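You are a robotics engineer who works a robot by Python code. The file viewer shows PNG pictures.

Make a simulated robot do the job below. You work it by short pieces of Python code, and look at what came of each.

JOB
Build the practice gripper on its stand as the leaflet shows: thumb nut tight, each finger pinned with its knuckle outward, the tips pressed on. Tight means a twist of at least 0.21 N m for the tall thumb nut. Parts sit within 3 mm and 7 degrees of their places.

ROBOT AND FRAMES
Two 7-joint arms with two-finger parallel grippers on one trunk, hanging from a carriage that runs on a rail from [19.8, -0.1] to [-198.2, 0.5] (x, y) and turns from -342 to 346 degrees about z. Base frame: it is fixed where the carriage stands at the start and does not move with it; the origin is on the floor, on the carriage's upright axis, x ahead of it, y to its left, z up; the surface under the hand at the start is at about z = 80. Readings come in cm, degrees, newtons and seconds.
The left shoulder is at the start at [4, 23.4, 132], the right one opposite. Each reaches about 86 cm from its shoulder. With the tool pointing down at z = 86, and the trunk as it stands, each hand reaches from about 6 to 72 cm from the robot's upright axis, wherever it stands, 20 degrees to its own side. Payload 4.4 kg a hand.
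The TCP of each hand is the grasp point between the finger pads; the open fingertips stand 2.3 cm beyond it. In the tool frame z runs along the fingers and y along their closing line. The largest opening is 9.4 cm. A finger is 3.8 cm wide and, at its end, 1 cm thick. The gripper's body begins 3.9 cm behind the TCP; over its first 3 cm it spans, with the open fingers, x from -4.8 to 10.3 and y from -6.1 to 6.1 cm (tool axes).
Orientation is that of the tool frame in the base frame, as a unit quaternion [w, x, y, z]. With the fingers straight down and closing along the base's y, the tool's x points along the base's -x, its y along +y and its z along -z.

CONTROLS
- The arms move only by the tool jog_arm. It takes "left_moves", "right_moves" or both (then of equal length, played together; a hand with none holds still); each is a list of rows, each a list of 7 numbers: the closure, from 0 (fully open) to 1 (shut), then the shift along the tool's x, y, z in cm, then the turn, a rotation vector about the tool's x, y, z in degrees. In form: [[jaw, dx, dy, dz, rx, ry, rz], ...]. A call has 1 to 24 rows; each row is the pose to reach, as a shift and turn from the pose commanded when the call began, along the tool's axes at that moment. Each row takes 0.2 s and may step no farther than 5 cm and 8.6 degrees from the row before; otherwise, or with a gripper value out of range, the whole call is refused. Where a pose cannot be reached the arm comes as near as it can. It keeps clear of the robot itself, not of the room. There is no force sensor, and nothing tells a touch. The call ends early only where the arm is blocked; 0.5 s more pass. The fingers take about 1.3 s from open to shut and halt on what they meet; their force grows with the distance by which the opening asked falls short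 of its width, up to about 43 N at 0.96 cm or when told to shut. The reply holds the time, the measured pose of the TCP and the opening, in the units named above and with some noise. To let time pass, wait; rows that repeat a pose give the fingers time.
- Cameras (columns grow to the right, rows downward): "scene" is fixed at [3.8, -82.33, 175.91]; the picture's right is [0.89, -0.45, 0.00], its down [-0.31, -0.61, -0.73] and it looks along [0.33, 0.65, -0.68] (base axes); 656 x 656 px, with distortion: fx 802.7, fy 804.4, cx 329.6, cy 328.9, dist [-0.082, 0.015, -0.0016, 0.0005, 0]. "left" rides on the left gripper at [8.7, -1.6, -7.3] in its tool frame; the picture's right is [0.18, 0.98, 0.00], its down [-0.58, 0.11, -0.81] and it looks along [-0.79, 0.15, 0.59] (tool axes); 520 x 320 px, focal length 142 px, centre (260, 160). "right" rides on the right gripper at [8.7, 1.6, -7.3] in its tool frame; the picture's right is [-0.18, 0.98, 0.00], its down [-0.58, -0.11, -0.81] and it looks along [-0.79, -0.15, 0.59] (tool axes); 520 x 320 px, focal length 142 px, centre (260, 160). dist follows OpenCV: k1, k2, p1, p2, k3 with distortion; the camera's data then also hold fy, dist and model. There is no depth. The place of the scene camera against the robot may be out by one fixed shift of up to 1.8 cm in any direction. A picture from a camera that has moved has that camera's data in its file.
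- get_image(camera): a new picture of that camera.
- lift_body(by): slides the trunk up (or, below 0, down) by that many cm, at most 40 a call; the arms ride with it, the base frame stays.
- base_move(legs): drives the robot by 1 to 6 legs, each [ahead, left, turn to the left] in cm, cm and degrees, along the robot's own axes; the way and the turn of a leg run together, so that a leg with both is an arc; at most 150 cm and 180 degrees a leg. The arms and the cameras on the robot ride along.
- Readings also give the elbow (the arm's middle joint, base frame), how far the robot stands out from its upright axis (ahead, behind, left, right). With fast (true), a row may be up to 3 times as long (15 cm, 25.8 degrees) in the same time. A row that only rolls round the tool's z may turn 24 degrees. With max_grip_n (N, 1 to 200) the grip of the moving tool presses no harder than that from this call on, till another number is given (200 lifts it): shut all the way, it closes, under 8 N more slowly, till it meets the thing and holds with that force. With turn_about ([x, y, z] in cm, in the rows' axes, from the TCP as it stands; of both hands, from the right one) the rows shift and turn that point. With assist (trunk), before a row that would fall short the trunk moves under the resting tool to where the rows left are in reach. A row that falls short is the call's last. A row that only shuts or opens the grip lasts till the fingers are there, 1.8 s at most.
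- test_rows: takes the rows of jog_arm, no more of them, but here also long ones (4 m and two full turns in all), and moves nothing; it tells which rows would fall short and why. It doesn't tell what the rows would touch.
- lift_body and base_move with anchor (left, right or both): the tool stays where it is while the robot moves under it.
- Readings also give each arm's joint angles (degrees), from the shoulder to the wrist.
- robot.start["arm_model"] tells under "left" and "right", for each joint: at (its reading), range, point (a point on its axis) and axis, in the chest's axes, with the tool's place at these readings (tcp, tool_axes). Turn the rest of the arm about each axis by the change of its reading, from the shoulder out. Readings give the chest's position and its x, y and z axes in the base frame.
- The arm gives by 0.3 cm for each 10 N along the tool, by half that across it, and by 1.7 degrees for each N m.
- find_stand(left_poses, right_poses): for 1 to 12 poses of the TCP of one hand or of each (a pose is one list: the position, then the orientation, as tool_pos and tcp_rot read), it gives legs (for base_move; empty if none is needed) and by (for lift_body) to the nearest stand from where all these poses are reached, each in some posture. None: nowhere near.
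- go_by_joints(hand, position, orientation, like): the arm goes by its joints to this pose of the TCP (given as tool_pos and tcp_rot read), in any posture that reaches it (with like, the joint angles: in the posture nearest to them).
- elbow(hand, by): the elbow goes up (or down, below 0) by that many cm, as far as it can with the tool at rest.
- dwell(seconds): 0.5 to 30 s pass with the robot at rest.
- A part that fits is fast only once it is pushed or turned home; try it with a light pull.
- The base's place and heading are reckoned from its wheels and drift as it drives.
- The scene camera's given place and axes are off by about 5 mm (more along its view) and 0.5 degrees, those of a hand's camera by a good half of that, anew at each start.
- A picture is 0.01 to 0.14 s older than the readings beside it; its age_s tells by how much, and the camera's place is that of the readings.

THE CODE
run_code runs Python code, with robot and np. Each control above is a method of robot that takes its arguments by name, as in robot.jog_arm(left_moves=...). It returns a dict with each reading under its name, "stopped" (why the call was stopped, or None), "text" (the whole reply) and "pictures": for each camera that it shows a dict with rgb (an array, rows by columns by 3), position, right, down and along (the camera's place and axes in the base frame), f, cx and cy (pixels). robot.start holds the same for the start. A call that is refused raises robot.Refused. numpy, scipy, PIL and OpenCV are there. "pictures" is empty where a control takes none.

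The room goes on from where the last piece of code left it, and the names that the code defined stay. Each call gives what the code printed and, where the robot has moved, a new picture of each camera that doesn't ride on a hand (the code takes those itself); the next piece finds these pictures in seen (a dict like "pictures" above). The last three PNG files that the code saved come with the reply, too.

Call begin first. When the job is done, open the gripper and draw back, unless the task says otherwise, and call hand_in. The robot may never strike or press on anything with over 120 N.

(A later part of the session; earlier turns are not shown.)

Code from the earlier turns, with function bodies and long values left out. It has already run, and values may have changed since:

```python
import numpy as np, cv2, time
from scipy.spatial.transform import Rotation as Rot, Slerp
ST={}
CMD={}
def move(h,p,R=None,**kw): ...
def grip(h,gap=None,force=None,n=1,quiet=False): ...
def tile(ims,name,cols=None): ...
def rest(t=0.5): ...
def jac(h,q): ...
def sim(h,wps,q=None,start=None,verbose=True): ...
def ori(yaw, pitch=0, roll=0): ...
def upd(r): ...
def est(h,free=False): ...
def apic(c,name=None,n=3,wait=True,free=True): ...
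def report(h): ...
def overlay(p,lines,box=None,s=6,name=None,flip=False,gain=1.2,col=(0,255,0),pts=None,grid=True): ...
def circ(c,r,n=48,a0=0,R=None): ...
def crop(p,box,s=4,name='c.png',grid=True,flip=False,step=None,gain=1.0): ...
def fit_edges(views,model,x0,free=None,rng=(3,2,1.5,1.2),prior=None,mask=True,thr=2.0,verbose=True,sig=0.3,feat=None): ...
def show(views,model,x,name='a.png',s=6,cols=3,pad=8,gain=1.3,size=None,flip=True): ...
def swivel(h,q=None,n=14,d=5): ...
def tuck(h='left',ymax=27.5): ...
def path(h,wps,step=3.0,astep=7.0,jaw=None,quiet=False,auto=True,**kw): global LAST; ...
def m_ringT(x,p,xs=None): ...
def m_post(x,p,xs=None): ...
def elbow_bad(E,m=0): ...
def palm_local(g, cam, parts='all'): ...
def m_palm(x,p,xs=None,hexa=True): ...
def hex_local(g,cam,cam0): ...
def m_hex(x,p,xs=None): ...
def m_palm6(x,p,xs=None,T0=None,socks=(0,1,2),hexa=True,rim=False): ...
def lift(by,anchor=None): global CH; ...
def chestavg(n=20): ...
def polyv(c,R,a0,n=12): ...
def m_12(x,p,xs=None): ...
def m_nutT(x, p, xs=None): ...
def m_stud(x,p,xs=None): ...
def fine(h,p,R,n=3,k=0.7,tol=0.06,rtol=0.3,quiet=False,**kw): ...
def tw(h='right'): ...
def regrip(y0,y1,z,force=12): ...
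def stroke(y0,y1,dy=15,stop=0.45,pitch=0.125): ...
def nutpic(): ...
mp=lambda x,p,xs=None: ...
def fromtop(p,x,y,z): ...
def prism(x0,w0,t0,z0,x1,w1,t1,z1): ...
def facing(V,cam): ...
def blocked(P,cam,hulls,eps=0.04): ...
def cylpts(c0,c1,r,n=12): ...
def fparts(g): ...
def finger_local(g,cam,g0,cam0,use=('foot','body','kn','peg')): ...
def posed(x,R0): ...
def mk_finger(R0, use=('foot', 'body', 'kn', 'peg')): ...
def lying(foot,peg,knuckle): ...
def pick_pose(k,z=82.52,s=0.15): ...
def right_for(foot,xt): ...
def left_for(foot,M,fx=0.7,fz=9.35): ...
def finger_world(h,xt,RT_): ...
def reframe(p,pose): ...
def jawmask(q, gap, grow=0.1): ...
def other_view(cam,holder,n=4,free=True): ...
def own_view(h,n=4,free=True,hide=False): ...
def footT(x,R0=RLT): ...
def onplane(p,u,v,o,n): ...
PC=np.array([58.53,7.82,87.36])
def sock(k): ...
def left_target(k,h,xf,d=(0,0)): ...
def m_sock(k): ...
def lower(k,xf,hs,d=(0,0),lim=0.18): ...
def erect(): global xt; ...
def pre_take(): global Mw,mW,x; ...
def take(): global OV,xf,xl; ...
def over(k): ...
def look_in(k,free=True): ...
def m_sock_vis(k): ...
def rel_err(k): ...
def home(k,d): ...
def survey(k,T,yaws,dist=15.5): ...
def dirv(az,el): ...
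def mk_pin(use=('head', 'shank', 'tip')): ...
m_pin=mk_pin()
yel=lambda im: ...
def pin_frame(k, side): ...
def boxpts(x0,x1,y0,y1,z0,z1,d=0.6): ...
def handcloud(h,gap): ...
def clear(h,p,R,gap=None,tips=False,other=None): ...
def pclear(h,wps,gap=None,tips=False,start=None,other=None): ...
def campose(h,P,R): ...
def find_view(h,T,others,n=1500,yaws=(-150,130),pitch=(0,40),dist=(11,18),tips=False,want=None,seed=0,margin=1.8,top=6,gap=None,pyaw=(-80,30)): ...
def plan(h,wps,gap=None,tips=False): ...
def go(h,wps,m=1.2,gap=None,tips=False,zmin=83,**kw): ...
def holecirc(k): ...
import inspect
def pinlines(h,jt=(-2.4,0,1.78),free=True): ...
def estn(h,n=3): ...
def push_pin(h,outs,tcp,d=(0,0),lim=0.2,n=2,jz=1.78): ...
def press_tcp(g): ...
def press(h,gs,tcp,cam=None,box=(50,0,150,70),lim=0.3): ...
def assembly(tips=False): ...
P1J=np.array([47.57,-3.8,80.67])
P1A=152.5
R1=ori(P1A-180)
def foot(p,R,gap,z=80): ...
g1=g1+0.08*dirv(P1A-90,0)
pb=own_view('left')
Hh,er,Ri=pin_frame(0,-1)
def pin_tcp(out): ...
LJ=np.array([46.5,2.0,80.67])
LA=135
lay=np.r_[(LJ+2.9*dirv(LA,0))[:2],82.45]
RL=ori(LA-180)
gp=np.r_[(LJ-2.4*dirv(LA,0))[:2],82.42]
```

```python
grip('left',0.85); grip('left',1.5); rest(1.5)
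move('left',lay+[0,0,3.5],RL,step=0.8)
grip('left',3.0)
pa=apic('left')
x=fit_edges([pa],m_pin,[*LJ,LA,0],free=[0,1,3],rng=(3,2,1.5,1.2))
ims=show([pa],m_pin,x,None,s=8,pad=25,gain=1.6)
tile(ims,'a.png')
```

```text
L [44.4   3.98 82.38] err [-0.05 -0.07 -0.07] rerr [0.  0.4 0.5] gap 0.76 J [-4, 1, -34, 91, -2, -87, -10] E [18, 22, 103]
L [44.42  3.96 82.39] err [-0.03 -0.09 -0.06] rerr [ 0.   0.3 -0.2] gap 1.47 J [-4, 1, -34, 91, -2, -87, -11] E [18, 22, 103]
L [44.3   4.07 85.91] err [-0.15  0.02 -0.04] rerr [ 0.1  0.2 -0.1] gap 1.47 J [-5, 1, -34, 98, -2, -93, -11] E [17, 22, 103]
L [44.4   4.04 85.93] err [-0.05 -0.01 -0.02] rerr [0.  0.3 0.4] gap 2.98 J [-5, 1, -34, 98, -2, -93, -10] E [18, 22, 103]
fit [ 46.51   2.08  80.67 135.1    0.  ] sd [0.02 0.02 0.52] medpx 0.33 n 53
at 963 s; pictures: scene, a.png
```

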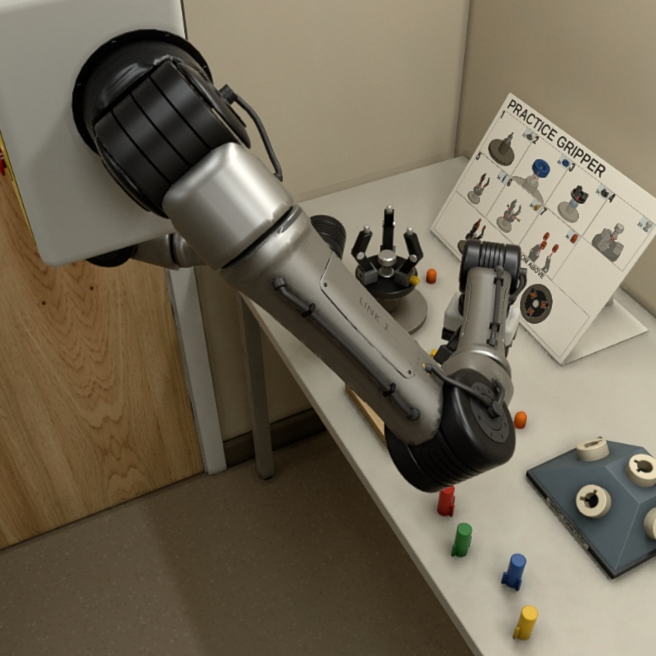

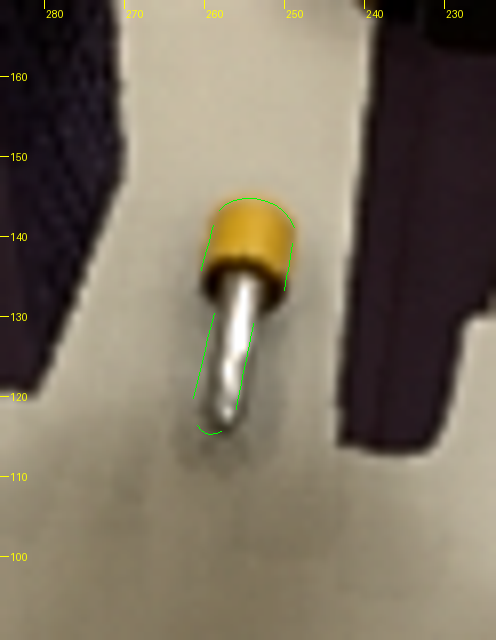

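```python
LJ=np.array([46.5,2.05,80.67]); LA=136
gp=np.r_[(LJ-2.4*dirv(LA,0))[:2],82.42]; RG=ori(LA)
go('left',[(np.array([44.5,1,88.]),ori(20)),(np.array([45,0,88.]),ori(80)),(gp+[-0.5,0,4.5],RG),(gp+[0,0,3.5],RG)],zmin=82.5,m=1.0)
pb=apic('left')
x=fit_edges([pa,pb],m_pin,[*LJ,LA,0],free=[0,1,2,3],rng=(2,1.5,1.2))
ims=show([pa,pb],m_pin,x,None,s=8,pad=25,gain=1.6)
tile(ims,'a.png')
```

```text
sim left maxerr 0.02 elbow y 8.1 21.4 zmin 103.3 end q [ -7. -23. -13.  89. -24. -87. 148.] elbow [ 17.   8. 106.]
path left {'asm': 1.0, 'other': 4.5, 'leaf': 21.8, 'z': 83.6, 'ymax': 11.4}
  forearm 3.4 9.7 j6 94 j7 148
L [48.19  0.4  85.92] err [-0.04  0.01 -0.  ] rerr [0.1 0.2 0.1] gap 2.98 J [-2, -10, -27, 89, -10, -92, 162] E [19, 15, 104]
fit [ 46.48   2.09  80.7  136.54   0.  ] sd [0.01 0.01 0.02 0.45] medpx 0.34 n 114
at 970 s; pictures: scene, a.png
```

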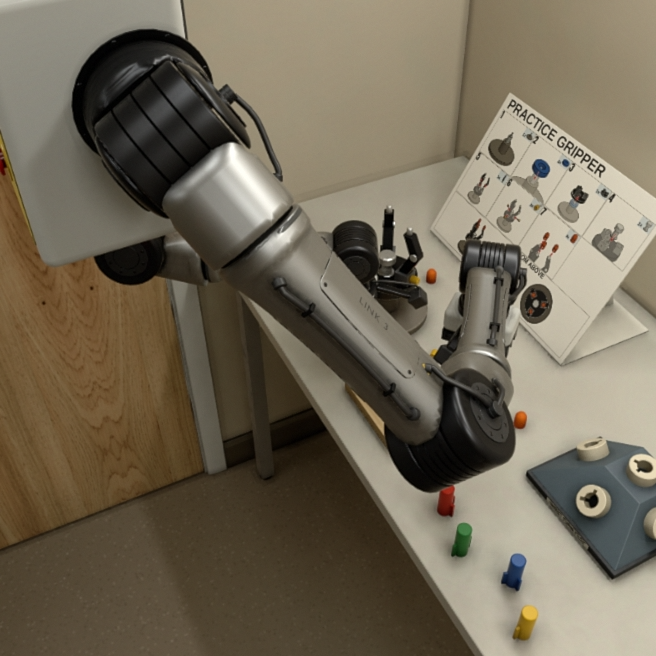

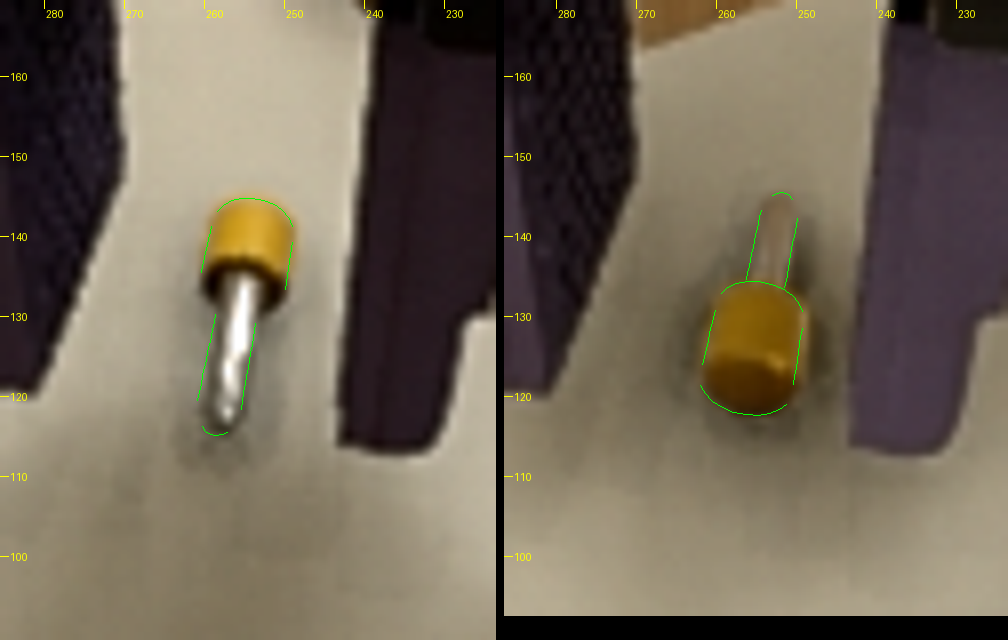

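```python
LJ=np.array([46.48,2.09,80.67]); LA=136.5
gp=np.r_[(LJ-2.42*dirv(LA,0))[:2],82.42]; RG=ori(LA)
grip('left',2.6,quiet=True)
fine('left',gp+[0,0,1.6],RG)
move('left',gp+[0,0,0.6],RG,step=0.7)
move('left',gp+[0,0,0.03],RG,step=0.5)
grip('left',None,force=25)
rest(); Pg,Rg=est('left'); print('J in tool',Rg.T@(LJ-Pg))
move('left',gp+[-0.5,0,3.5],RG,step=1.0)
pb=own_view('left')
crop(pb,(210,90,300,185),7,'a.png',flip=True,gain=1.8)
```

```text
L [48.24  0.41 84.06] err [ 0.   -0.01  0.04] rerr [-0.1 -0.3 -0. ] gap 2.57 J [-2, -10, -27, 86, -10, -88, 163] E [19, 15, 104]
L [48.19  0.44 82.92] err [-0.05  0.01 -0.1 ] rerr [-0.1 -0.3 -0. ] gap 2.57 J [-2, -10, -26, 84, -10, -86, 163] E [19, 16, 104]
L [48.2   0.5  82.38] err [-0.04  0.08 -0.07] rerr [-0.2 -0.3 -0.1] gap 2.57 J [-2, -10, -26, 82, -10, -85, 163] E [20, 16, 104]
L [48.21  0.54 82.37] err [-0.02  0.11 -0.08] rerr [-0.2 -0.3  0. ] gap 1.25 J [-2, -10, -26, 82, -10, -85, 163] E [20, 16, 104]
J in tool [-2.34  0.07  1.69]
L [47.61  0.51 85.83] err [-0.13  0.09 -0.09] rerr [0.  0.1 0. ] gap 1.25 J [-3, -10, -27, 90, -10, -92, 163] E [19, 16, 104]
at 978 s; pictures: scene, a.png
```

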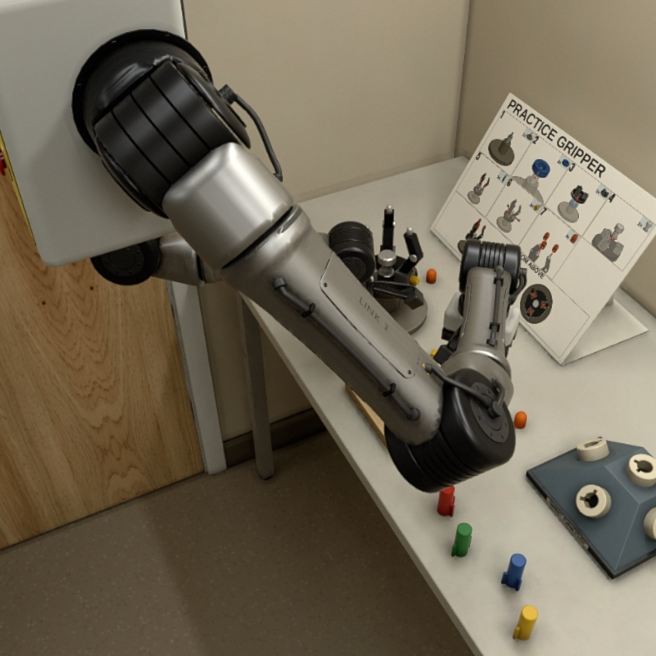

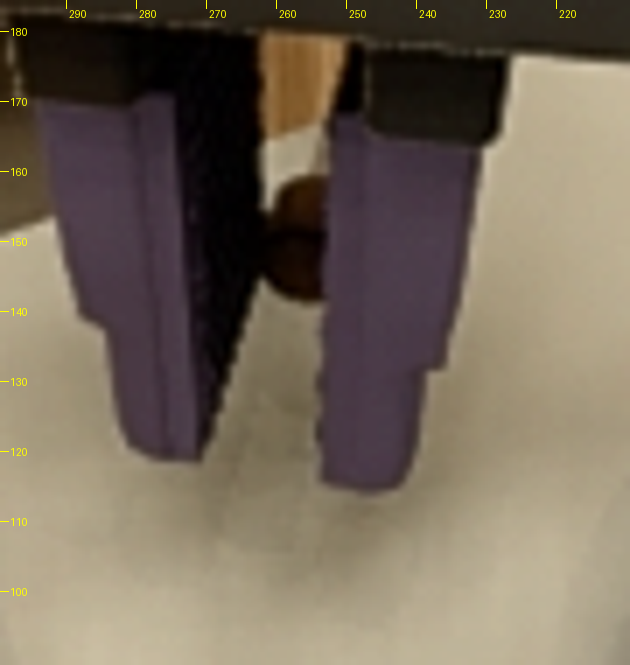

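```python
go('left',[(np.array([44.5,0,88.]),ori(110)),(np.array([43,1,88.]),ori(50)),(np.array([42,4,90.]),ori(-26))],zmin=82.5,m=0.9)
Hh,er,Ri=pin_frame(0,-1); et=Ri[:,2]
def pin_tcp(out): return Hh+(2.35+2.58+out)*er-1.7*Ri[:,2]
W=[(np.array([44,16,91.]),ori(-40)),(np.array([50,21,92.]),ori(-32.4,25,-35)),(np.array([56,22,93.]),ori(-32.4,50,-65)),(pin_tcp(3.5)+[0,0,2]-2*et,ori(-32.4,75,-85)),(pin_tcp(3),Ri),(pin_tcp(-2.58),Ri)]
r=plan('left',W)
for i,w in enumerate(W):
    print(i,w[0],clear('left',*w),'wrist',w[0]-16.2*w[1][:,2])
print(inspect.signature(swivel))
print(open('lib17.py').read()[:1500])
```

```text
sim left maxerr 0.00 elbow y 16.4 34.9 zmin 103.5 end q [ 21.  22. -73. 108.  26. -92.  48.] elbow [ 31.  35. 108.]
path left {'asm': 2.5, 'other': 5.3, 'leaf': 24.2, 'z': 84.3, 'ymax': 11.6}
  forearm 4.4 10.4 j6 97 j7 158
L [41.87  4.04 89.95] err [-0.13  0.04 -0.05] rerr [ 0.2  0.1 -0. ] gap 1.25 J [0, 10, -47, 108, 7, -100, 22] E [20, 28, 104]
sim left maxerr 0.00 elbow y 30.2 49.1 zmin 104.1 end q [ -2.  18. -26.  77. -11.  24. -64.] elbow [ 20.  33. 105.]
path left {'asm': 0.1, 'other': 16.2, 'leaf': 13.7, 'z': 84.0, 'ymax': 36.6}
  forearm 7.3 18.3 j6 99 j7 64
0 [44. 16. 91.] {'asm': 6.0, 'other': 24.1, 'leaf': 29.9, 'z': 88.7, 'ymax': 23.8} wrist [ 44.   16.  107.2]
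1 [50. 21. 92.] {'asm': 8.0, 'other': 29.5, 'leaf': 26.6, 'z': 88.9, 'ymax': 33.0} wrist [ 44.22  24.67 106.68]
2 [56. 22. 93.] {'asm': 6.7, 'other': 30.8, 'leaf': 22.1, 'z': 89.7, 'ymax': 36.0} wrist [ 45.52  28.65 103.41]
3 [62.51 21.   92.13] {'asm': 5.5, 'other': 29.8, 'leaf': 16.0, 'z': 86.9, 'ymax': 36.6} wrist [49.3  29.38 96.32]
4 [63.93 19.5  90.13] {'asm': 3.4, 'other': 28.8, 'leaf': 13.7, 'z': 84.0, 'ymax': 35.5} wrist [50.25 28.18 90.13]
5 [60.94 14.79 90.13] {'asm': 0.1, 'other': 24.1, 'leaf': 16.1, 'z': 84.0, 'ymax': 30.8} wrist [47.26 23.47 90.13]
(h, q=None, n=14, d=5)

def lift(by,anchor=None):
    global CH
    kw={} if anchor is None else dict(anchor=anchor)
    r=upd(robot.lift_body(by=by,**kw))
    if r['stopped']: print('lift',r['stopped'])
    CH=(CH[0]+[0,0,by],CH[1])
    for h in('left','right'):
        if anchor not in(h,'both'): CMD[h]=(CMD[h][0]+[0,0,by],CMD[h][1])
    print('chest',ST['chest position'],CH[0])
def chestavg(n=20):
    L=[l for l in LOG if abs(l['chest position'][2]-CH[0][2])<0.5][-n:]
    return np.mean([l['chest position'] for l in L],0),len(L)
at 987 s; pictures: scene
```

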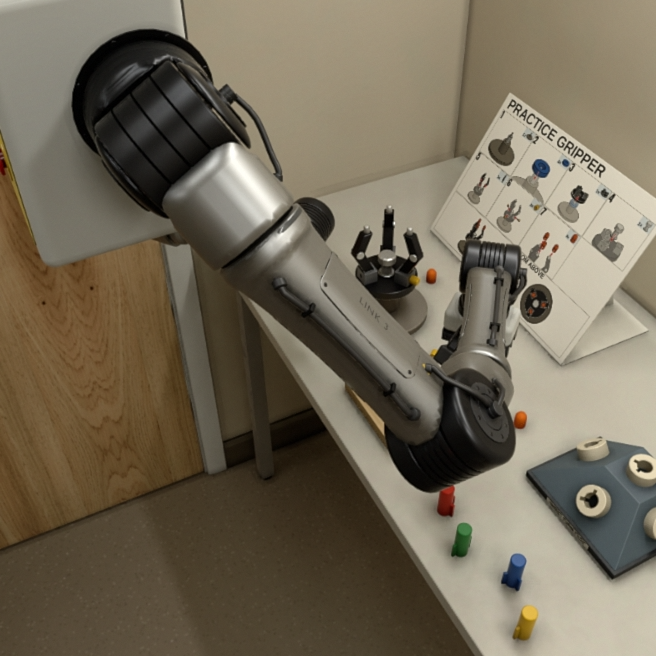

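```python
def legs(h,W,n=2,ymax=27.5,**kw):
    for w in W:
        p0,R0=CMD[h]
        rv=Rot.from_matrix(w[1]@R0.T).as_rotvec()
        for i in range(1,n+1):
            wp=(p0+(w[0]-p0)*i/n,Rot.from_rotvec(rv*i/n).as_matrix()@R0)
            if h=='left' and ST['left_elbow'][1]>ymax: tuck()
            path(h,[wp],quiet=True,**kw)
        report(h)
tuck(ymax=25)
legs('left',W[:3],n=3)
```

```text
L [42.35  6.05 90.03] err [ 0.02  0.05 -0.14] rerr [0.3 0.  0.4] gap 1.25 J [0, 13, -46, 109, 9, -100, 20] E [20, 30, 104]
Traceback (most recent call last):
  File "code145", line 11, in <module>
    legs('left',W[:3],n=3)
    ~~~~^^^^^^^^^^^^^^^^^^
  File "code145", line 8, in legs
    path(h,[wp],quiet=True,**kw)
    ~~~~^^^^^^^^^^^^^^^^^^^^^^^^
RuntimeError: elbow would get too near
at 989 s; pictures: scene
```

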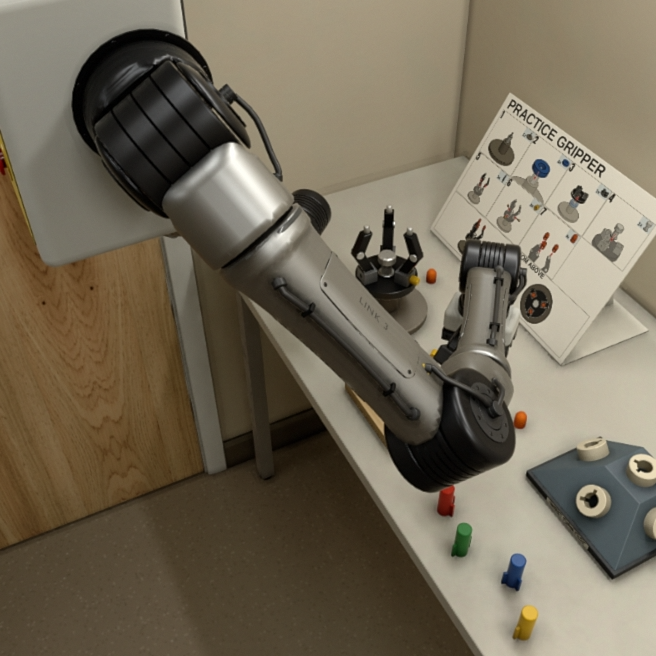

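```python
r=upd(robot.elbow(hand='left',by=-1)); print(r['text'][:600]); report('left')
sw=swivel('left')
print(type(sw))
```

```text
clock: 989.9
left_tool_pos: [42.36, 6.07, 90.05]
left_tcp_rot: [-0.002, 0.241, 0.971, 0.002]
left_finger_gap: 1.25
left_joint angles: [-0.2, 13.1, -45.6, 109.0, 8.9, -99.5, 19.8]
left_elbow: [19.8, 29.83, 103.81]
right_tool_pos: [57.91, -18.84, 92.93]
right_tcp_rot: [-0.001, -0.326, 0.945, 0.001]
right_finger_gap: 0.0
right_joint angles: [30.6, 34.9, -59.6, 96.9, 43.8, -85.5, 12.9]
right_elbow: [35.68, -42.43, 113.98]
trunk travel left (down, up): [-54.7, 22.3]
robot x, y, heading: [14.03, 0.16, 0.1]
stands out: [49.3, 9.4, 37.0, 50.8]
chest position: [14.07, -0.03, 141.01]
chest axes: [[1.0, 
L [42.36  6.06 90.03] err [ 0.02  0.06 -0.14] rerr [0.3 0.  0.4] gap 1.25 J [0, 13, -46, 109, 9, -100, 20] E [20, 30, 104]
<class 'list'>
at 990 s; pictures: scene
```

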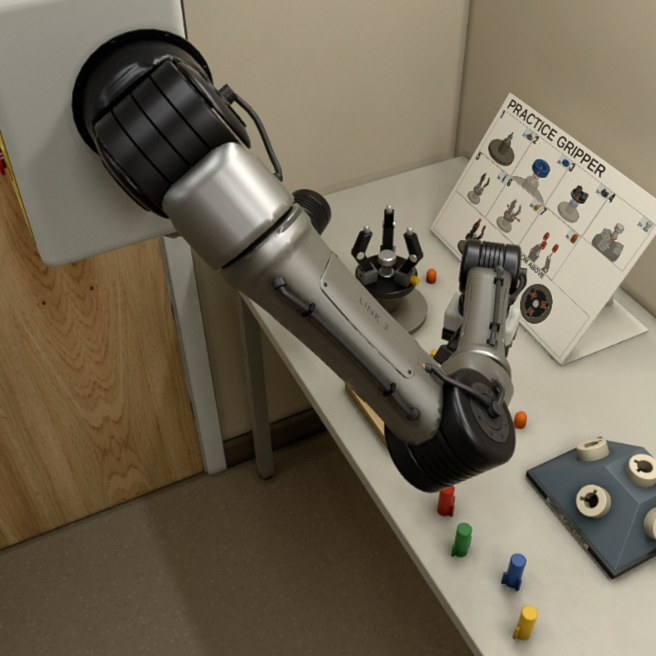

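```python
S0=jac('left',np.array(ST['left_joint angles']))[3]; print([p.round(1) for p in S0])
for dz in (0,5,8,10):
    Wd=[(p-[0,0,dz],R) for p,R in W]
    s=sim('left',Wd,verbose=False)
    E=np.array([o[2] for o in s])+[0,0,dz]
    print(dz,'maxerr %.2f'%max(o[1] for o in s),'j4 min',min(o[0][3] for o in s).round(0)); print(E[::3].round(0).tolist())
```

```text
[array([ 18.1,  16.1, 141. ]), array([ 18.1,  23.4, 141. ]), array([ 18. ,  26. , 130.1]), array([ 20.1,  29.7, 104. ]), array([ 27.7,  22.1, 102.7]), array([ 42.4,   5.9, 106.2]), array([ 42.4,   5.9, 100.7])]
0 maxerr 0.00 j4 min 72.0
[[20.0, 32.0, 105.0], [21.0, 39.0, 107.0], [21.0, 43.0, 109.0], [21.0, 47.0, 112.0], [21.0, 48.0, 113.0], [22.0, 49.0, 114.0], [22.0, 46.0, 111.0], [22.0, 41.0, 108.0], [21.0, 35.0, 105.0]]
5 maxerr 0.00 j4 min 57.0
[[20.0, 32.0, 109.0], [20.0, 38.0, 111.0], [21.0, 42.0, 114.0], [21.0, 46.0, 116.0], [22.0, 47.0, 117.0], [23.0, 47.0, 117.0], [22.0, 43.0, 114.0], [23.0, 37.0, 111.0], [23.0, 32.0, 110.0]]
8 maxerr 0.01 j4 min 44.0
[[20.0, 32.0, 112.0], [20.0, 36.0, 114.0], [21.0, 40.0, 115.0], [21.0, 44.0, 118.0], [22.0, 45.0, 119.0], [23.0, 46.0, 119.0], [22.0, 43.0, 117.0], [24.0, 38.0, 115.0], [27.0, 31.0, 113.0]]
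10 maxerr 0.01 j4 min 32.0
[[20.0, 32.0, 114.0], [20.0, 36.0, 116.0], [21.0, 39.0, 117.0], [21.0, 43.0, 119.0], [22.0, 45.0, 120.0], [23.0, 45.0, 121.0], [23.0, 42.0, 119.0], [24.0, 36.0, 116.0], [30.0, 29.0, 116.0]]
at 990 s; pictures: none, as the robot has not moved
```

```python
def elbow_bad(E,m=0):
    d=np.linalg.norm([E[0]-np.clip(E[0],10,26),E[1]-43.5,E[2]-103])
    return E[1]>39-m or d<10.5+m or (E[2]<95+m and E[0]>28)
lift(7)
legs('left',W[:1],n=4,ymax=29)
```

```text
chest [13.93, 0.02, 148.01] [ 14.04   0.01 147.99]
L [43.98 16.   90.95] err [-0.02 -0.   -0.05] rerr [ 0.1 -0.1  0.3] gap 1.25 J [-9, 13, -26, 102, 7, -88, -12] E [15, 30, 111]
at 997 s; pictures: scene
```

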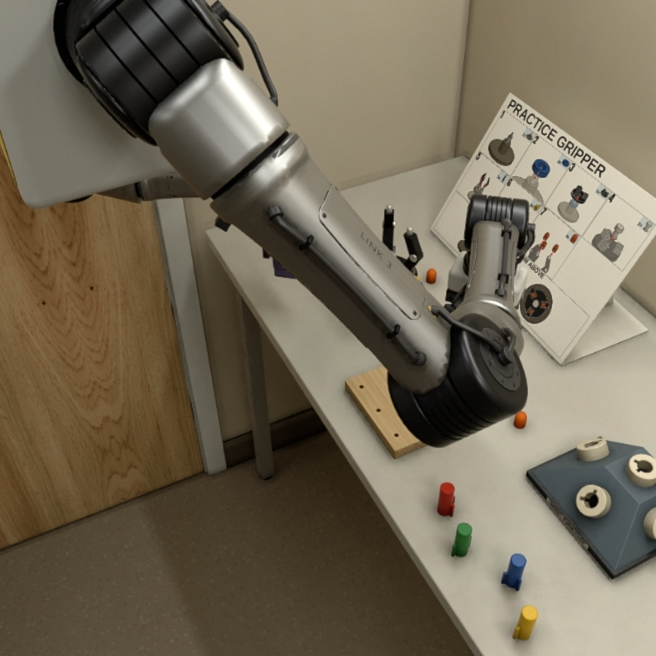

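```python
legs('left',W[1:3],n=4,ymax=29)
r=plan('left',W[3:5])
```

```text
L [50.01 21.05 92.01] err [0.01 0.05 0.01] rerr [ 0.1 -0.4 -0.1] gap 1.25 J [-13, 16, -14, 102, 20, -62, -54] E [13, 33, 112]
L [55.99 22.02 92.91] err [-0.01  0.02 -0.09] rerr [ 0.1 -0.3  0.4] gap 1.25 J [-12, 10, -2, 93, 44, -41, -113] E [14, 30, 111]
sim left maxerr 16.71 elbow y 29.3 33.9 zmin 110.9 end q [  -9.   19.  -19.   74.  102.  -13. -172.] elbow [ 14.  30. 111.]
path left {'asm': 3.4, 'other': 29.8, 'leaf': 13.7, 'z': 84.0, 'ymax': 36.6}
  forearm 14.8 36.3 j6 34 j7 172
at 1012 s; pictures: scene
```

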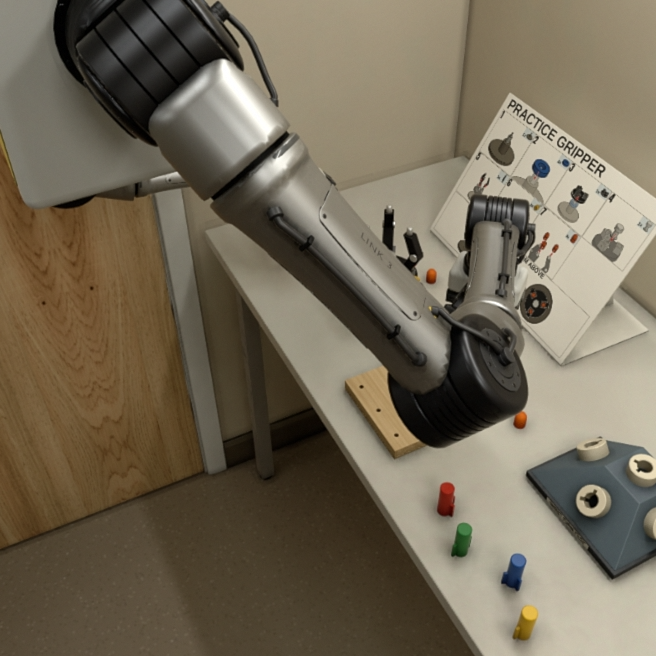

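```python
def wp(wr,R): return (np.array(wr,float)+16.2*R[:,2],R)
for az in (-8,-4,0,4,8):
    W2=[wp((46,27,103.5),ori(az,50,-65)),wp((47,27,101),ori(az,70,-80)),wp((48,27,97),ori(az,95,-90)),wp((49,28,94),ori(-15,92,-90)),(pin_tcp(3.5)+[0,0,1]-1*et,Ri),(pin_tcp(3),Ri),(pin_tcp(-2.58),Ri)]
    s=sim('left',W2,verbose=False)
    print(az,'err %.2f'%max(o[1] for o in s),[o[0][4:].round(0).tolist() for o in s[::2]],'E y',max(o[2][1] for o in s).round(1))
```

```text
-8 err 0.00 [[39.0, -40.0, -108.0], [28.0, -38.0, -101.0], [25.0, -31.0, -101.0], [32.0, -17.0, -107.0], [38.0, 1.0, -110.0], [37.0, 20.0, -108.0], [34.0, 30.0, -102.0], [30.0, 35.0, -92.0], [24.0, 42.0, -81.0], [24.0, 41.0, -84.0]] E y 37.1
-4 err 0.00 [[39.0, -40.0, -109.0], [29.0, -38.0, -102.0], [19.0, -36.0, -96.0], [24.0, -23.0, -102.0], [30.0, -9.0, -106.0], [32.0, 9.0, -106.0], [29.0, 27.0, -104.0], [27.0, 32.0, -94.0], [22.0, 37.0, -84.0], [19.0, 43.0, -78.0], [19.0, 39.0, -85.0]] E y 36.5
0 err 0.00 [[39.0, -40.0, -108.0], [27.0, -38.0, -100.0], [15.0, -36.0, -94.0], [20.0, -23.0, -99.0], [24.0, -9.0, -103.0], [25.0, 8.0, -103.0], [23.0, 25.0, -103.0], [22.0, 29.0, -94.0], [19.0, 34.0, -85.0], [14.0, 41.0, -76.0], [14.0, 40.0, -79.0]] E y 36.0
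4 err 0.00 [[39.0, -40.0, -109.0], [29.0, -38.0, -101.0], [18.0, -36.0, -95.0], [14.0, -29.0, -95.0], [18.0, -16.0, -99.0], [20.0, -1.0, -101.0], [19.0, 16.0, -101.0], [17.0, 26.0, -96.0], [15.0, 30.0, -87.0], [12.0, 36.0, -78.0], [9.0, 42.0, -74.0], [9.0, 38.0, -80.0]] E y 35.4
8 err 0.00 [[39.0, -40.0, -108.0], [27.0, -38.0, -100.0], [15.0, -35.0, -93.0], [11.0, -28.0, -93.0], [13.0, -15.0, -96.0], [14.0, -1.0, -98.0], [13.0, 16.0, -99.0], [12.0, 25.0, -95.0], [10.0, 28.0, -87.0], [8.0, 33.0, -79.0], [4.0, 40.0, -71.0], [4.0, 40.0, -74.0]] E y 34.9
at 1012 s; pictures: none, as the robot has not moved
```

```python
az=8
W2=[wp((46,27,103.5),ori(az,50,-65)),wp((47,27,101),ori(az,70,-80)),wp((48,27,97),ori(az,95,-90)),wp((49,28,94),ori(-15,92,-90)),(pin_tcp(3.5)+[0,0,1]-1*et,Ri),(pin_tcp(3),Ri)]
plan('left',W2)
legs('left',W2[:3],n=2,ymax=33)
```

```text
sim left maxerr 0.00 elbow y 15.6 34.9 zmin 110.4 end q [ 11.  18. -37.  48.   4.  42. -72.] elbow [ 27.  33. 113.]
path left {'asm': 3.4, 'other': 29.8, 'leaf': 13.7, 'z': 84.0, 'ymax': 39.3}
  forearm 11.3 34.3 j6 42 j7 108
L [58.27 28.83 93.06] err [-0.02  0.1  -0.03] rerr [0.  0.1 0.1] gap 1.25 J [-9, -7, 13, 93, 3, -33, -75] E [15, 20, 111]
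L [62.02 29.09 95.38] err [-0.06 -0.03 -0.08] rerr [0.1 0.  0. ] gap 1.25 J [-8, -2, 8, 86, -1, -8, -80] E [16, 23, 110]
L [63.98 29.25 98.41] err [-0.    0.01 -0.  ] rerr [-0.  -0.1  0.1] gap 1.25 J [-4, -3, 10, 76, -7, 24, -86] E [19, 22, 110]
at 1018 s; pictures: scene
```

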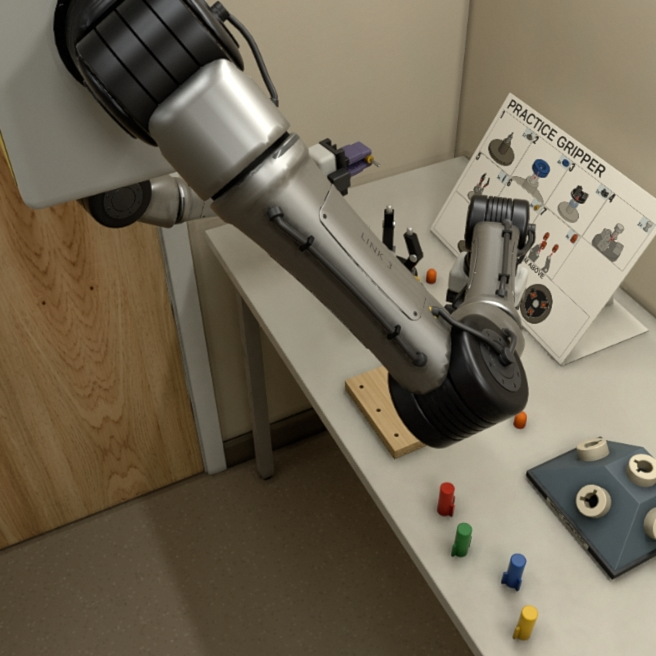

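```python
plan('left',W2[3:])
legs('left',W2[3:],n=2,ymax=31)
fine('left',pin_tcp(3),Ri)
T=np.array([Hh,Hh+1.5*er,Hh+3*er,Hh+4.5*er])
VR=find_view('right',T,[(pin_tcp(-2.58),Ri),(pin_tcp(0),Ri),(pin_tcp(3),Ri)],n=5000,yaws=(20,190),pitch=(0,50),pyaw=(-10,90),dist=(10,19),gap=0.0,top=10)
```

```text
sim left maxerr 0.00 elbow y 24.3 32.8 zmin 110.4 end q [  9.  14. -25.  48. -13.  43. -64.] elbow [ 26.  31. 112.]
path left {'asm': 3.4, 'other': 29.8, 'leaf': 13.7, 'z': 84.0, 'ymax': 38.5}
  forearm 11.3 35.0 j6 43 j7 82
L [64.71 23.81 94.61] err [ 0.07 -0.    0.04] rerr [ 0.2 -0.1 -0.1] gap 1.25 J [0, 10, -10, 65, -9, 30, -71] E [21, 30, 111]
L [63.39 20.53 91.13] err [ 0.03  0.06 -0.  ] rerr [ 0.2 -0.3  0.1] gap 1.25 J [5, 13, -16, 53, -25, 42, -57] E [24, 31, 112]
L [63.95 19.51 90.19] err [0.02 0.   0.06] rerr [ 0.3 -0.3  0.1] gap 1.25 J [8, 11, -16, 48, -25, 44, -59] E [26, 30, 112]
L [63.93 19.45 90.12] err [-0.   -0.05 -0.01] rerr [ 0.   0.4 -0.3] gap 1.25 J [8, 11, -16, 49, -25, 44, -58] E [26, 30, 112]
0 d 18.7 [ 64.17  17.47 100.54] (88, 21, 75) dir [ 0.52 -0.15  0.84] uv [328.  83.] q [  48.  -10.  -75.   49.   57.  -60. -109.] E [ 46. -14. 124.]
1 d 18.8 [63.75 15.79 99.1 ] (43, 3, 121) dir [ 0.48 -0.12  0.87] uv [283.  98.] q [  51.  -16.  -81.   40.   49.  -72. -104.] E [ 45. -10. 126.]
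at 1026 s; pictures: scene
```

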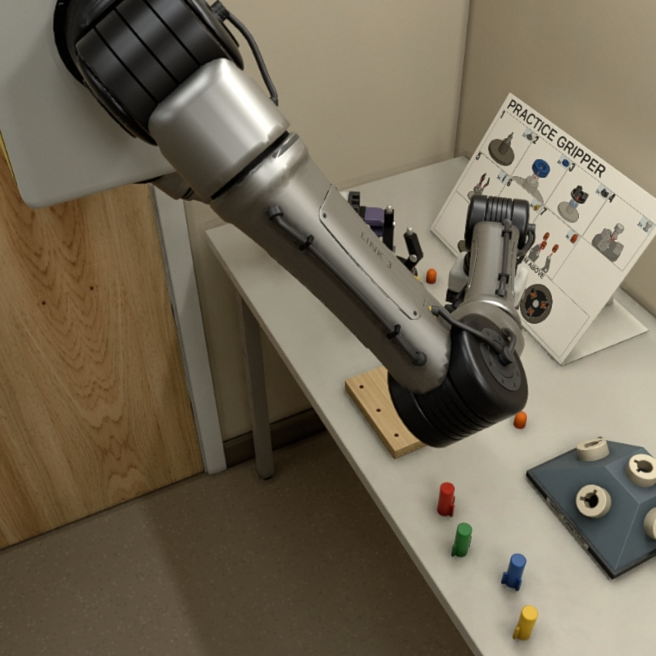

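```python
T=np.array([Hh+0.3*er,Hh+1.5*er,Hh+3*er])
VR=find_view('right',T,[(pin_tcp(-2.58),Ri),(pin_tcp(0),Ri),(pin_tcp(1.5),Ri)],n=25000,yaws=(40,200),pitch=(0,60),pyaw=(0,130),dist=(9,18),gap=0.0,top=12,margin=2.0)
```

```text
at 1026 s; pictures: none, as the robot has not moved
```

```python
src=open('lib23.py').read().replace("for o_ in out[:25]:","out=[o_ for o_ in out if np.linalg.norm(o_[1]-16.2*o_[2][:,2]-CH[0]-[4,23.4*(1 if h=='left' else -1),0])<reach]; print(len(out),'candidates')\n    for o_ in out[:40]:").replace("pyaw=(-80,30))","pyaw=(-80,30),reach=69)")
open('lib26.py','w').write(src); exec(src)
VR=find_view('right',T,[(pin_tcp(-2.58),Ri),(pin_tcp(0),Ri),(pin_tcp(1.5),Ri)],n=25000,yaws=(0,200),pitch=(0,70),pyaw=(0,100),dist=(9,19),gap=0.0,top=12,margin=2.0)
```

```text
10 candidates
0 d 17.6 [66.73 19.47 99.15] (45, 22, 92) dir [ 0.47 -0.15  0.87] uv [376.  86.] q [ 50. -16. -81.  40.  43. -52. -75.] E [ 45. -10. 126.]
1 d 17.9 [ 65.99  17.98 100.19] (84, 17, 50) dir [ 0.49 -0.25  0.84] uv [344.  59.] q [ 49. -16. -71.  38.  53. -62. -85.] E [ 45. -10. 126.]
2 d 17.9 [ 63.72  19.65 100.26] (85, 14, 64) dir [ 0.46 -0.06  0.89] uv [345.  51.] q [ 51. -17. -80.  40.  56. -62. -92.] E [ 45.  -9. 127.]
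3 d 17.9 [ 65.45  15.78 101.67] (98, 40, 54) dir [ 0.61 -0.34  0.72] uv [360.  60.] q [  42.   -6.  -58.   49.   69.  -59. -119.] E [ 44. -17. 122.]
4 d 18.2 [ 62.56  19.7  102.08] (86, 32, 77) dir [ 0.45 -0.06  0.89] uv [392.  52.] q [  46.   -7.  -76.   57.   59.  -53. -106.] E [ 45. -16. 123.]
5 d 18.2 [64.77 20.46 99.12] (41, 20, 112) dir [0.43 0.   0.9 ] uv [365.  93.] q [ 50. -17. -86.  43.  42. -54. -85.] E [ 45. -10. 126.]
6 d 18.5 [63.6  18.79 99.6 ] (88, 15, 81) dir [0.53 0.03 0.85] uv [334.  88.] q [  49.  -16.  -77.   41.   54.  -63. -114.] E [ 45. -10. 125.]
7 d 18.6 [ 60.07  20.1  100.88] (79, 12, 90) dir [0.32 0.11 0.94] uv [344.  43.] q [  49.  -14.  -83.   52.   51.  -67. -102.] E [ 45. -11. 125.]
8 d 18.7 [ 63.96  15.57 100.87] (98, 30, 71) dir [ 0.57 -0.21  0.79] uv [328.  83.] q [  45.   -5.  -69.   53.   64.  -60. -122.] E [ 45. -17. 123.]
9 d 18.9 [ 63.17  16.66 101.12] (81, 27, 86) dir [ 0.47 -0.17  0.87] uv [336.  85.] q [  48.   -4.  -80.   60.   57.  -54. -107.] E [ 46. -18. 124.]
at 1026 s; pictures: none, as the robot has not moved
```

```python
pl=apic('left',n=4)
def sockbox(k):
    S,M=sock(k); V=np.array([(x,y,z) for z in(0,-2.2) for x,y in((-1.25,-1.35),(1.25,-1.35),(1.25,1.35),(-1.25,1.35))])@M.T+S
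    return [V[[0,1,2,3,0]],V[[4,5,6,7,4]]]+[V[[i,i+4]] for i in range(4)]
i1=overlay(pl,sockbox(0)+[holecirc(0),circ((PC[0],PC[1],89),5.2)],(200,100,330,200),7,gain=1.8)
ps=apic('scene',n=6)
P,R=est('left'); J=P+R@[-2.35,0,1.7]
i2=overlay(ps,[holecirc(0),np.array([J,J-2.58*R[:,0]])],(340,185,440,290),7,gain=1.5)
tile([i1,i2],'a.png',2)
```

```text
at 1027 s; pictures: scene, a.png
```

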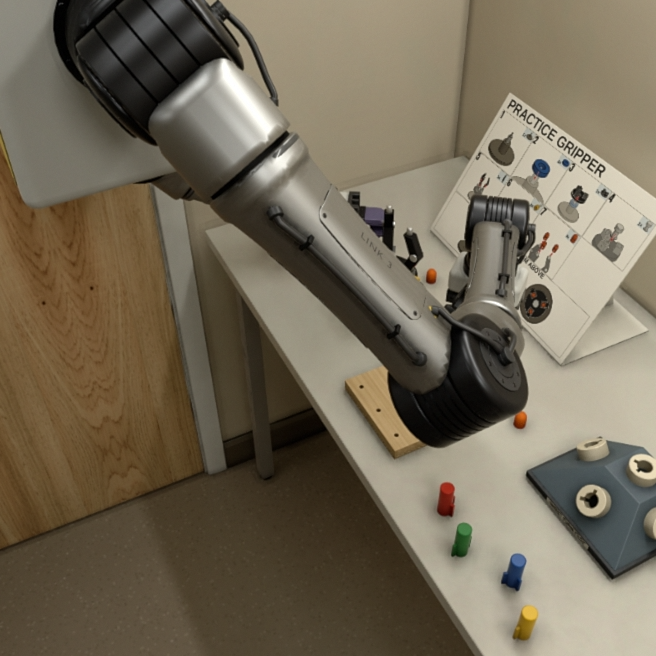

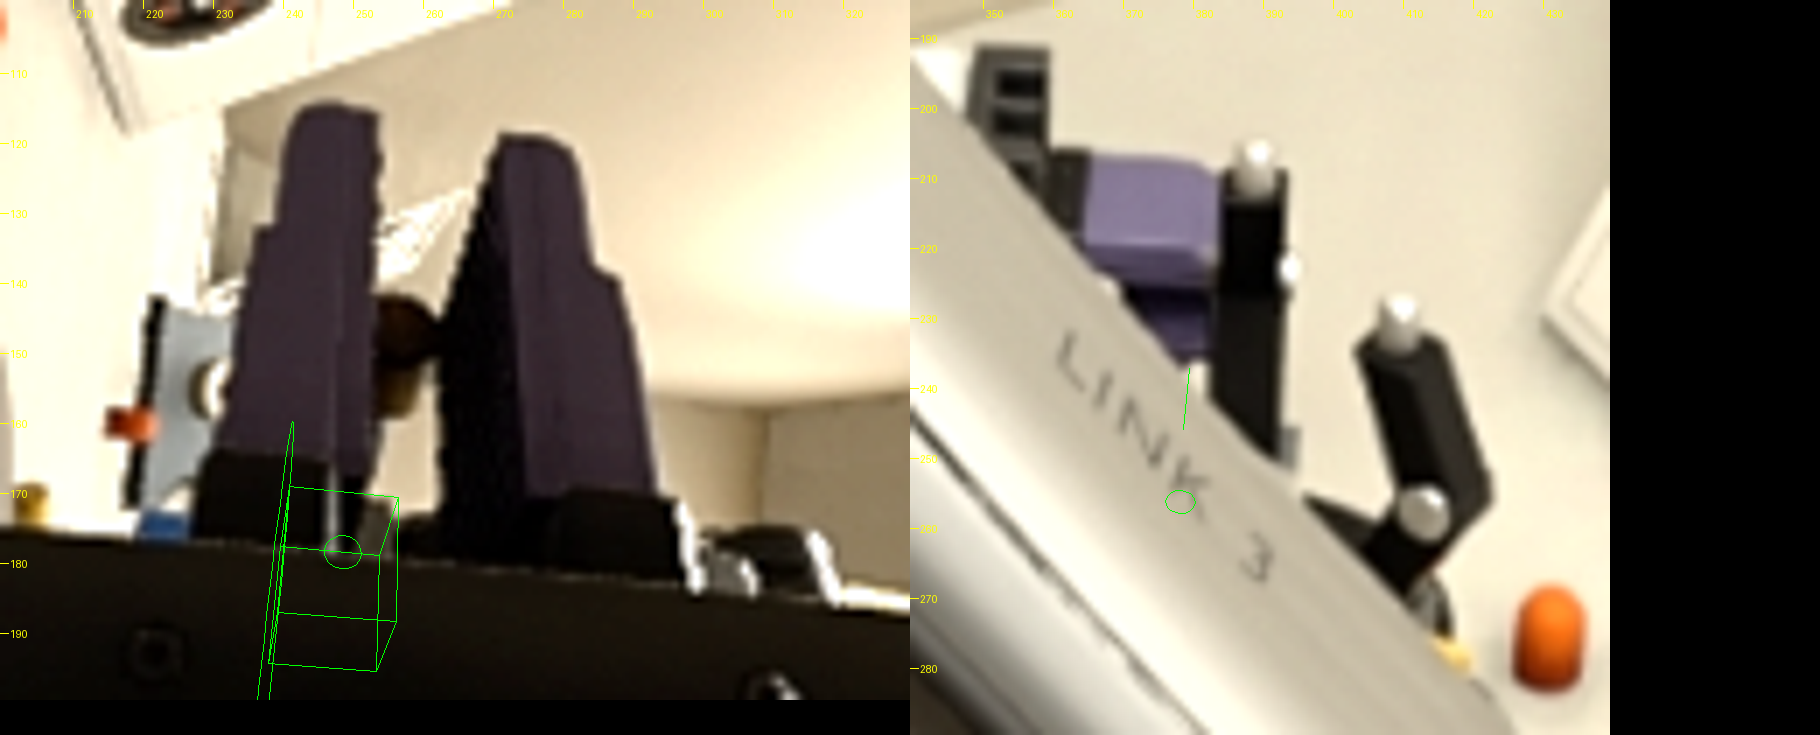

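```python
src='''
def push_pin(h,outs,tcp,d=(0,0),lim=0.2,n=2,jt=(-2.35,0,1.7)):
    for o in outs:
        p=tcp(o)+d[0]*et+np.array([0,0,d[1]])
        move(h,p,Ri,quiet=True,step=0.5)
        P,R=estn(h,n); e=(P-p)@np.array([er,et,[0,0,1]]).T
        re=Rot.from_matrix(R@Ri.T).as_rotvec(degrees=True)@np.array([er,et,[0,0,1]]).T
        J=P+R@np.array(jt); B=np.array([er,et,[0,0,1]]).T
        print('out %.2f'%o,'err r,t,z',e.round(2),'rerr',re.round(1),'head at',((J-Hh)@B).round(2),'tip',((J-2.58*R[:,0]-Hh)@B).round(2),'gap',ST[h+'_finger_gap'])
        if e[0]>lim: print('resistance'); return o
    return None
'''
open('lib25.py','a').write(src); exec(src)
fine('left',pin_tcp(0.6),Ri,step=1.0)
push_pin('left',[0.35],pin_tcp,lim=0.17,n=3)
```

```text
L [62.68 17.48 90.06] err [ 0.04 -0.   -0.07] rerr [-0.2 -0.   0.1] gap 1.25 J [5, 9, -16, 52, -26, 42, -60] E [24, 29, 111]
out 0.35 err r,t,z [ 0.12  0.02 -0.06] rerr [-0.1 -0.1  0.1] head at [ 3.06  0.03 -0.05] tip [ 0.48  0.04 -0.05] gap 1.25
at 1032 s; pictures: scene
```

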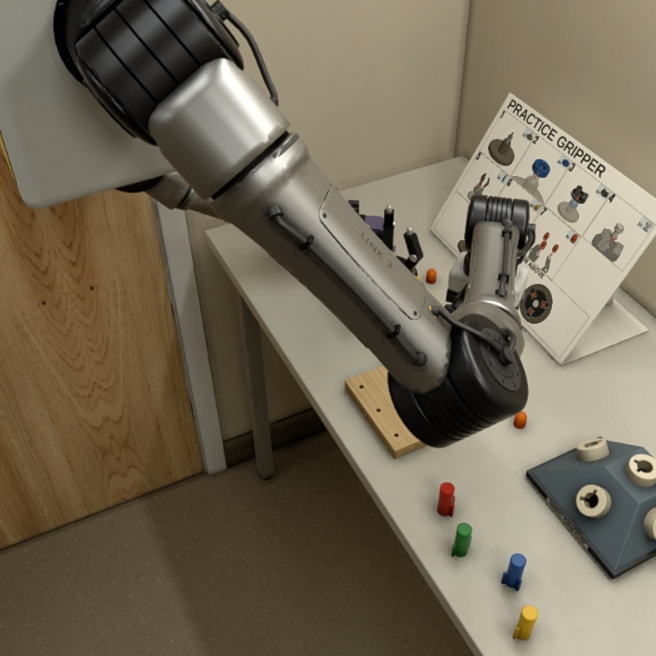

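```python
pa=apic('left')
push_pin('left',[0.1,-0.1,-0.3,-0.5,-0.75,-1.0],pin_tcp,lim=0.22,n=3)
pb=apic('left')
tile([crop(p,(230,120,290,185),8,None,gain=2.2) for p in(pa,pb)],'a.png')
```

```text
out 0.10 err r,t,z [ 0.1   0.13 -0.01] rerr [-0.2 -0.2  0.2] head at [2.79 0.14 0.01] tip [0.21 0.14 0.02] gap 1.25
out -0.10 err r,t,z [ 0.14  0.12 -0.04] rerr [-0.2 -0.1  0.2] head at [ 2.62  0.13 -0.03] tip [ 0.04  0.13 -0.03] gap 1.25
out -0.30 err r,t,z [ 0.12 -0.01 -0.06] rerr [-0.2 -0.1  0.1] head at [ 2.41 -0.01 -0.05] tip [-0.17  0.   -0.05] gap 1.25
out -0.50 err r,t,z [ 0.1  -0.02 -0.08] rerr [-0.1 -0.1  0.2] head at [ 2.19 -0.01 -0.07] tip [-0.39 -0.01 -0.06] gap 1.25
out -0.75 err r,t,z [ 0.05  0.05 -0.12] rerr [-0.1 -0.   0.1] head at [ 1.88  0.05 -0.12] tip [-0.7   0.06 -0.12] gap 1.25
out -1.00 err r,t,z [ 0.01  0.05 -0.03] rerr [ 0.  -0.  -0.3] head at [ 1.58  0.04 -0.03] tip [-1.    0.02 -0.03] gap 1.25
at 1045 s; pictures: scene, a.png
```

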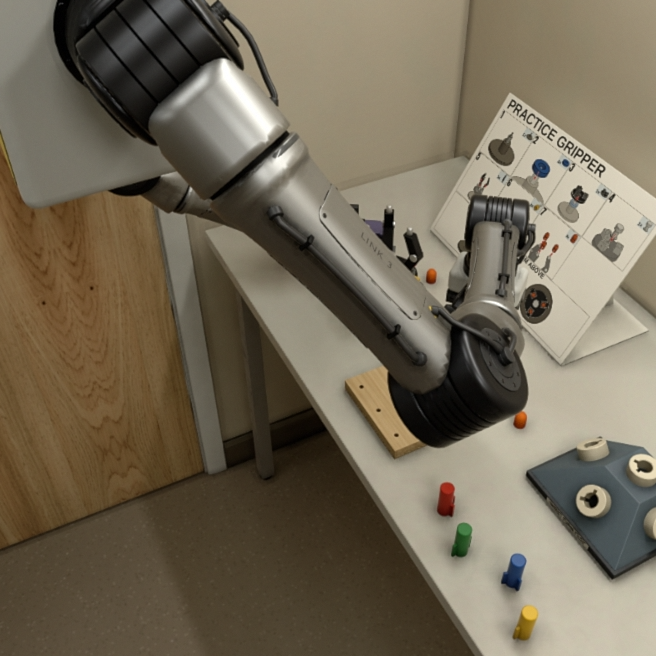

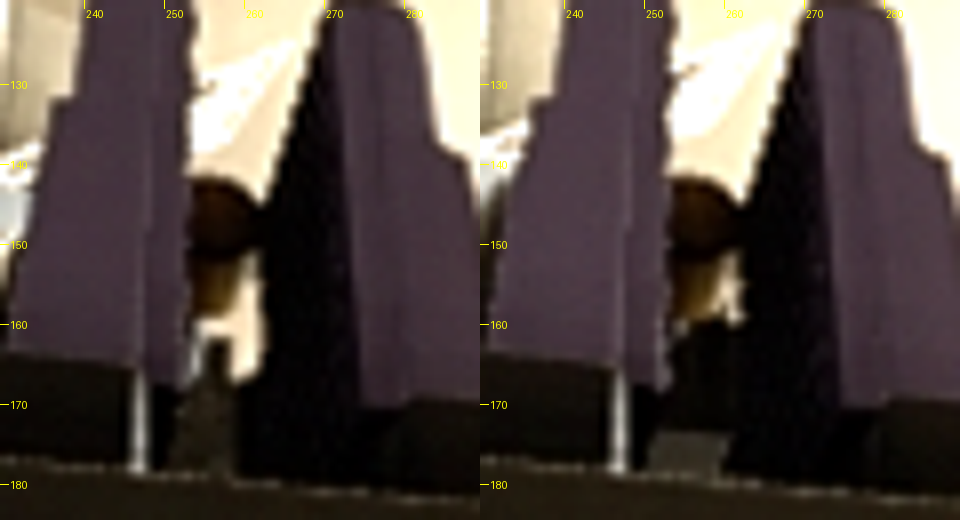

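```python
res=push_pin('left',[-1.3,-1.6,-1.85,-2.05,-2.22],pin_tcp,lim=0.22,n=2)
pb=apic('left')
tile([crop(p,(230,120,290,185),8,None,gain=2.2) for p in(pa,pb)],'a.png')
```

```text
out -1.30 err r,t,z [ 0.12  0.07 -0.  ] rerr [-0.  -0.  -0.3] head at [ 1.39  0.05 -0.  ] tip [-1.19  0.04  0.  ] gap 1.25
out -1.60 err r,t,z [ 0.12  0.04 -0.  ] rerr [-0.1 -0.  -0.3] head at [ 1.09  0.02 -0.  ] tip [-1.49  0.01  0.  ] gap 1.25
out -1.85 err r,t,z [0.13 0.01 0.01] rerr [-0.1 -0.  -0.3] head at [ 0.85 -0.01  0.02] tip [-1.73 -0.02  0.02] gap 1.25
out -2.05 err r,t,z [0.15 0.09 0.03] rerr [-0.1  0.  -0.3] head at [0.67 0.08 0.03] tip [-1.91  0.06  0.03] gap 1.25
out -2.22 err r,t,z [ 0.08  0.03 -0.06] rerr [ 0.   0.  -0.4] head at [ 0.43  0.02 -0.06] tip [-2.15  0.   -0.06] gap 1.25
at 1053 s; pictures: scene, a.png
```

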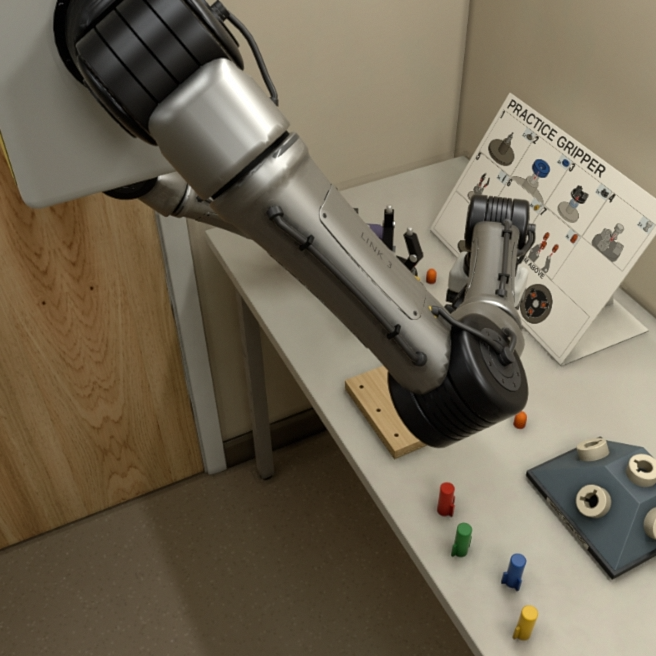

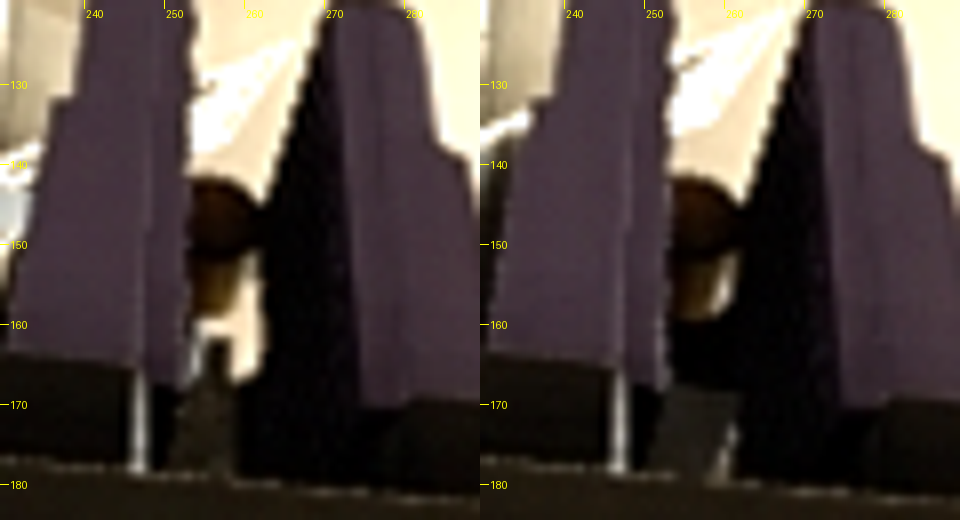

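```python
grip('left',2.2)
move('left',pin_tcp(0.3),Ri,step=1.0)
grip('left',None,force=20)
def press_tcp(g): return Hh+(1.35+1.9+g)*er-1.3*et
fine('left',press_tcp(1.0),Ri,step=1.0)
ims=press('left',[0.55,0.3,0.1,-0.05,-0.2,-0.33,-0.45],press_tcp,None,lim=0.25)
```

```text
L [61.21 15.16 90.08] err [ 0.08  0.06 -0.05] rerr [-0.   0.  -0.3] gap 2.14 J [3, 8, -16, 55, -26, 40, -61] E [22, 28, 111]
L [62.51 17.26 90.2 ] err [0.03 0.03 0.07] rerr [-0.1 -0.  -0.4] gap 2.14 J [5, 10, -16, 52, -26, 42, -59] E [24, 29, 111]
L [62.49 17.19 90.16] err [ 0.   -0.03  0.03] rerr [-0.1  0.1 -0.4] gap 0.01 J [5, 10, -16, 52, -26, 42, -59] E [24, 29, 111]
L [62.22 16.21 90.01] err [-0.08  0.03 -0.12] rerr [-0.1 -0.   0.1] gap 0.01 J [4, 8, -16, 53, -26, 41, -60] E [24, 28, 111]
g 0.55 err [-0.    0.01 -0.04] at 0.55
g 0.30 err [-0.04  0.05 -0.06] at 0.26
g 0.10 err [ 0.04  0.04 -0.03] at 0.14
g -0.05 err [ 0.1   0.01 -0.05] at 0.05
g -0.20 err [ 0.15  0.04 -0.09] at -0.05
g -0.33 err [ 0.33  0.03 -0.06] at 0.00
at 1071 s; pictures: scene
```

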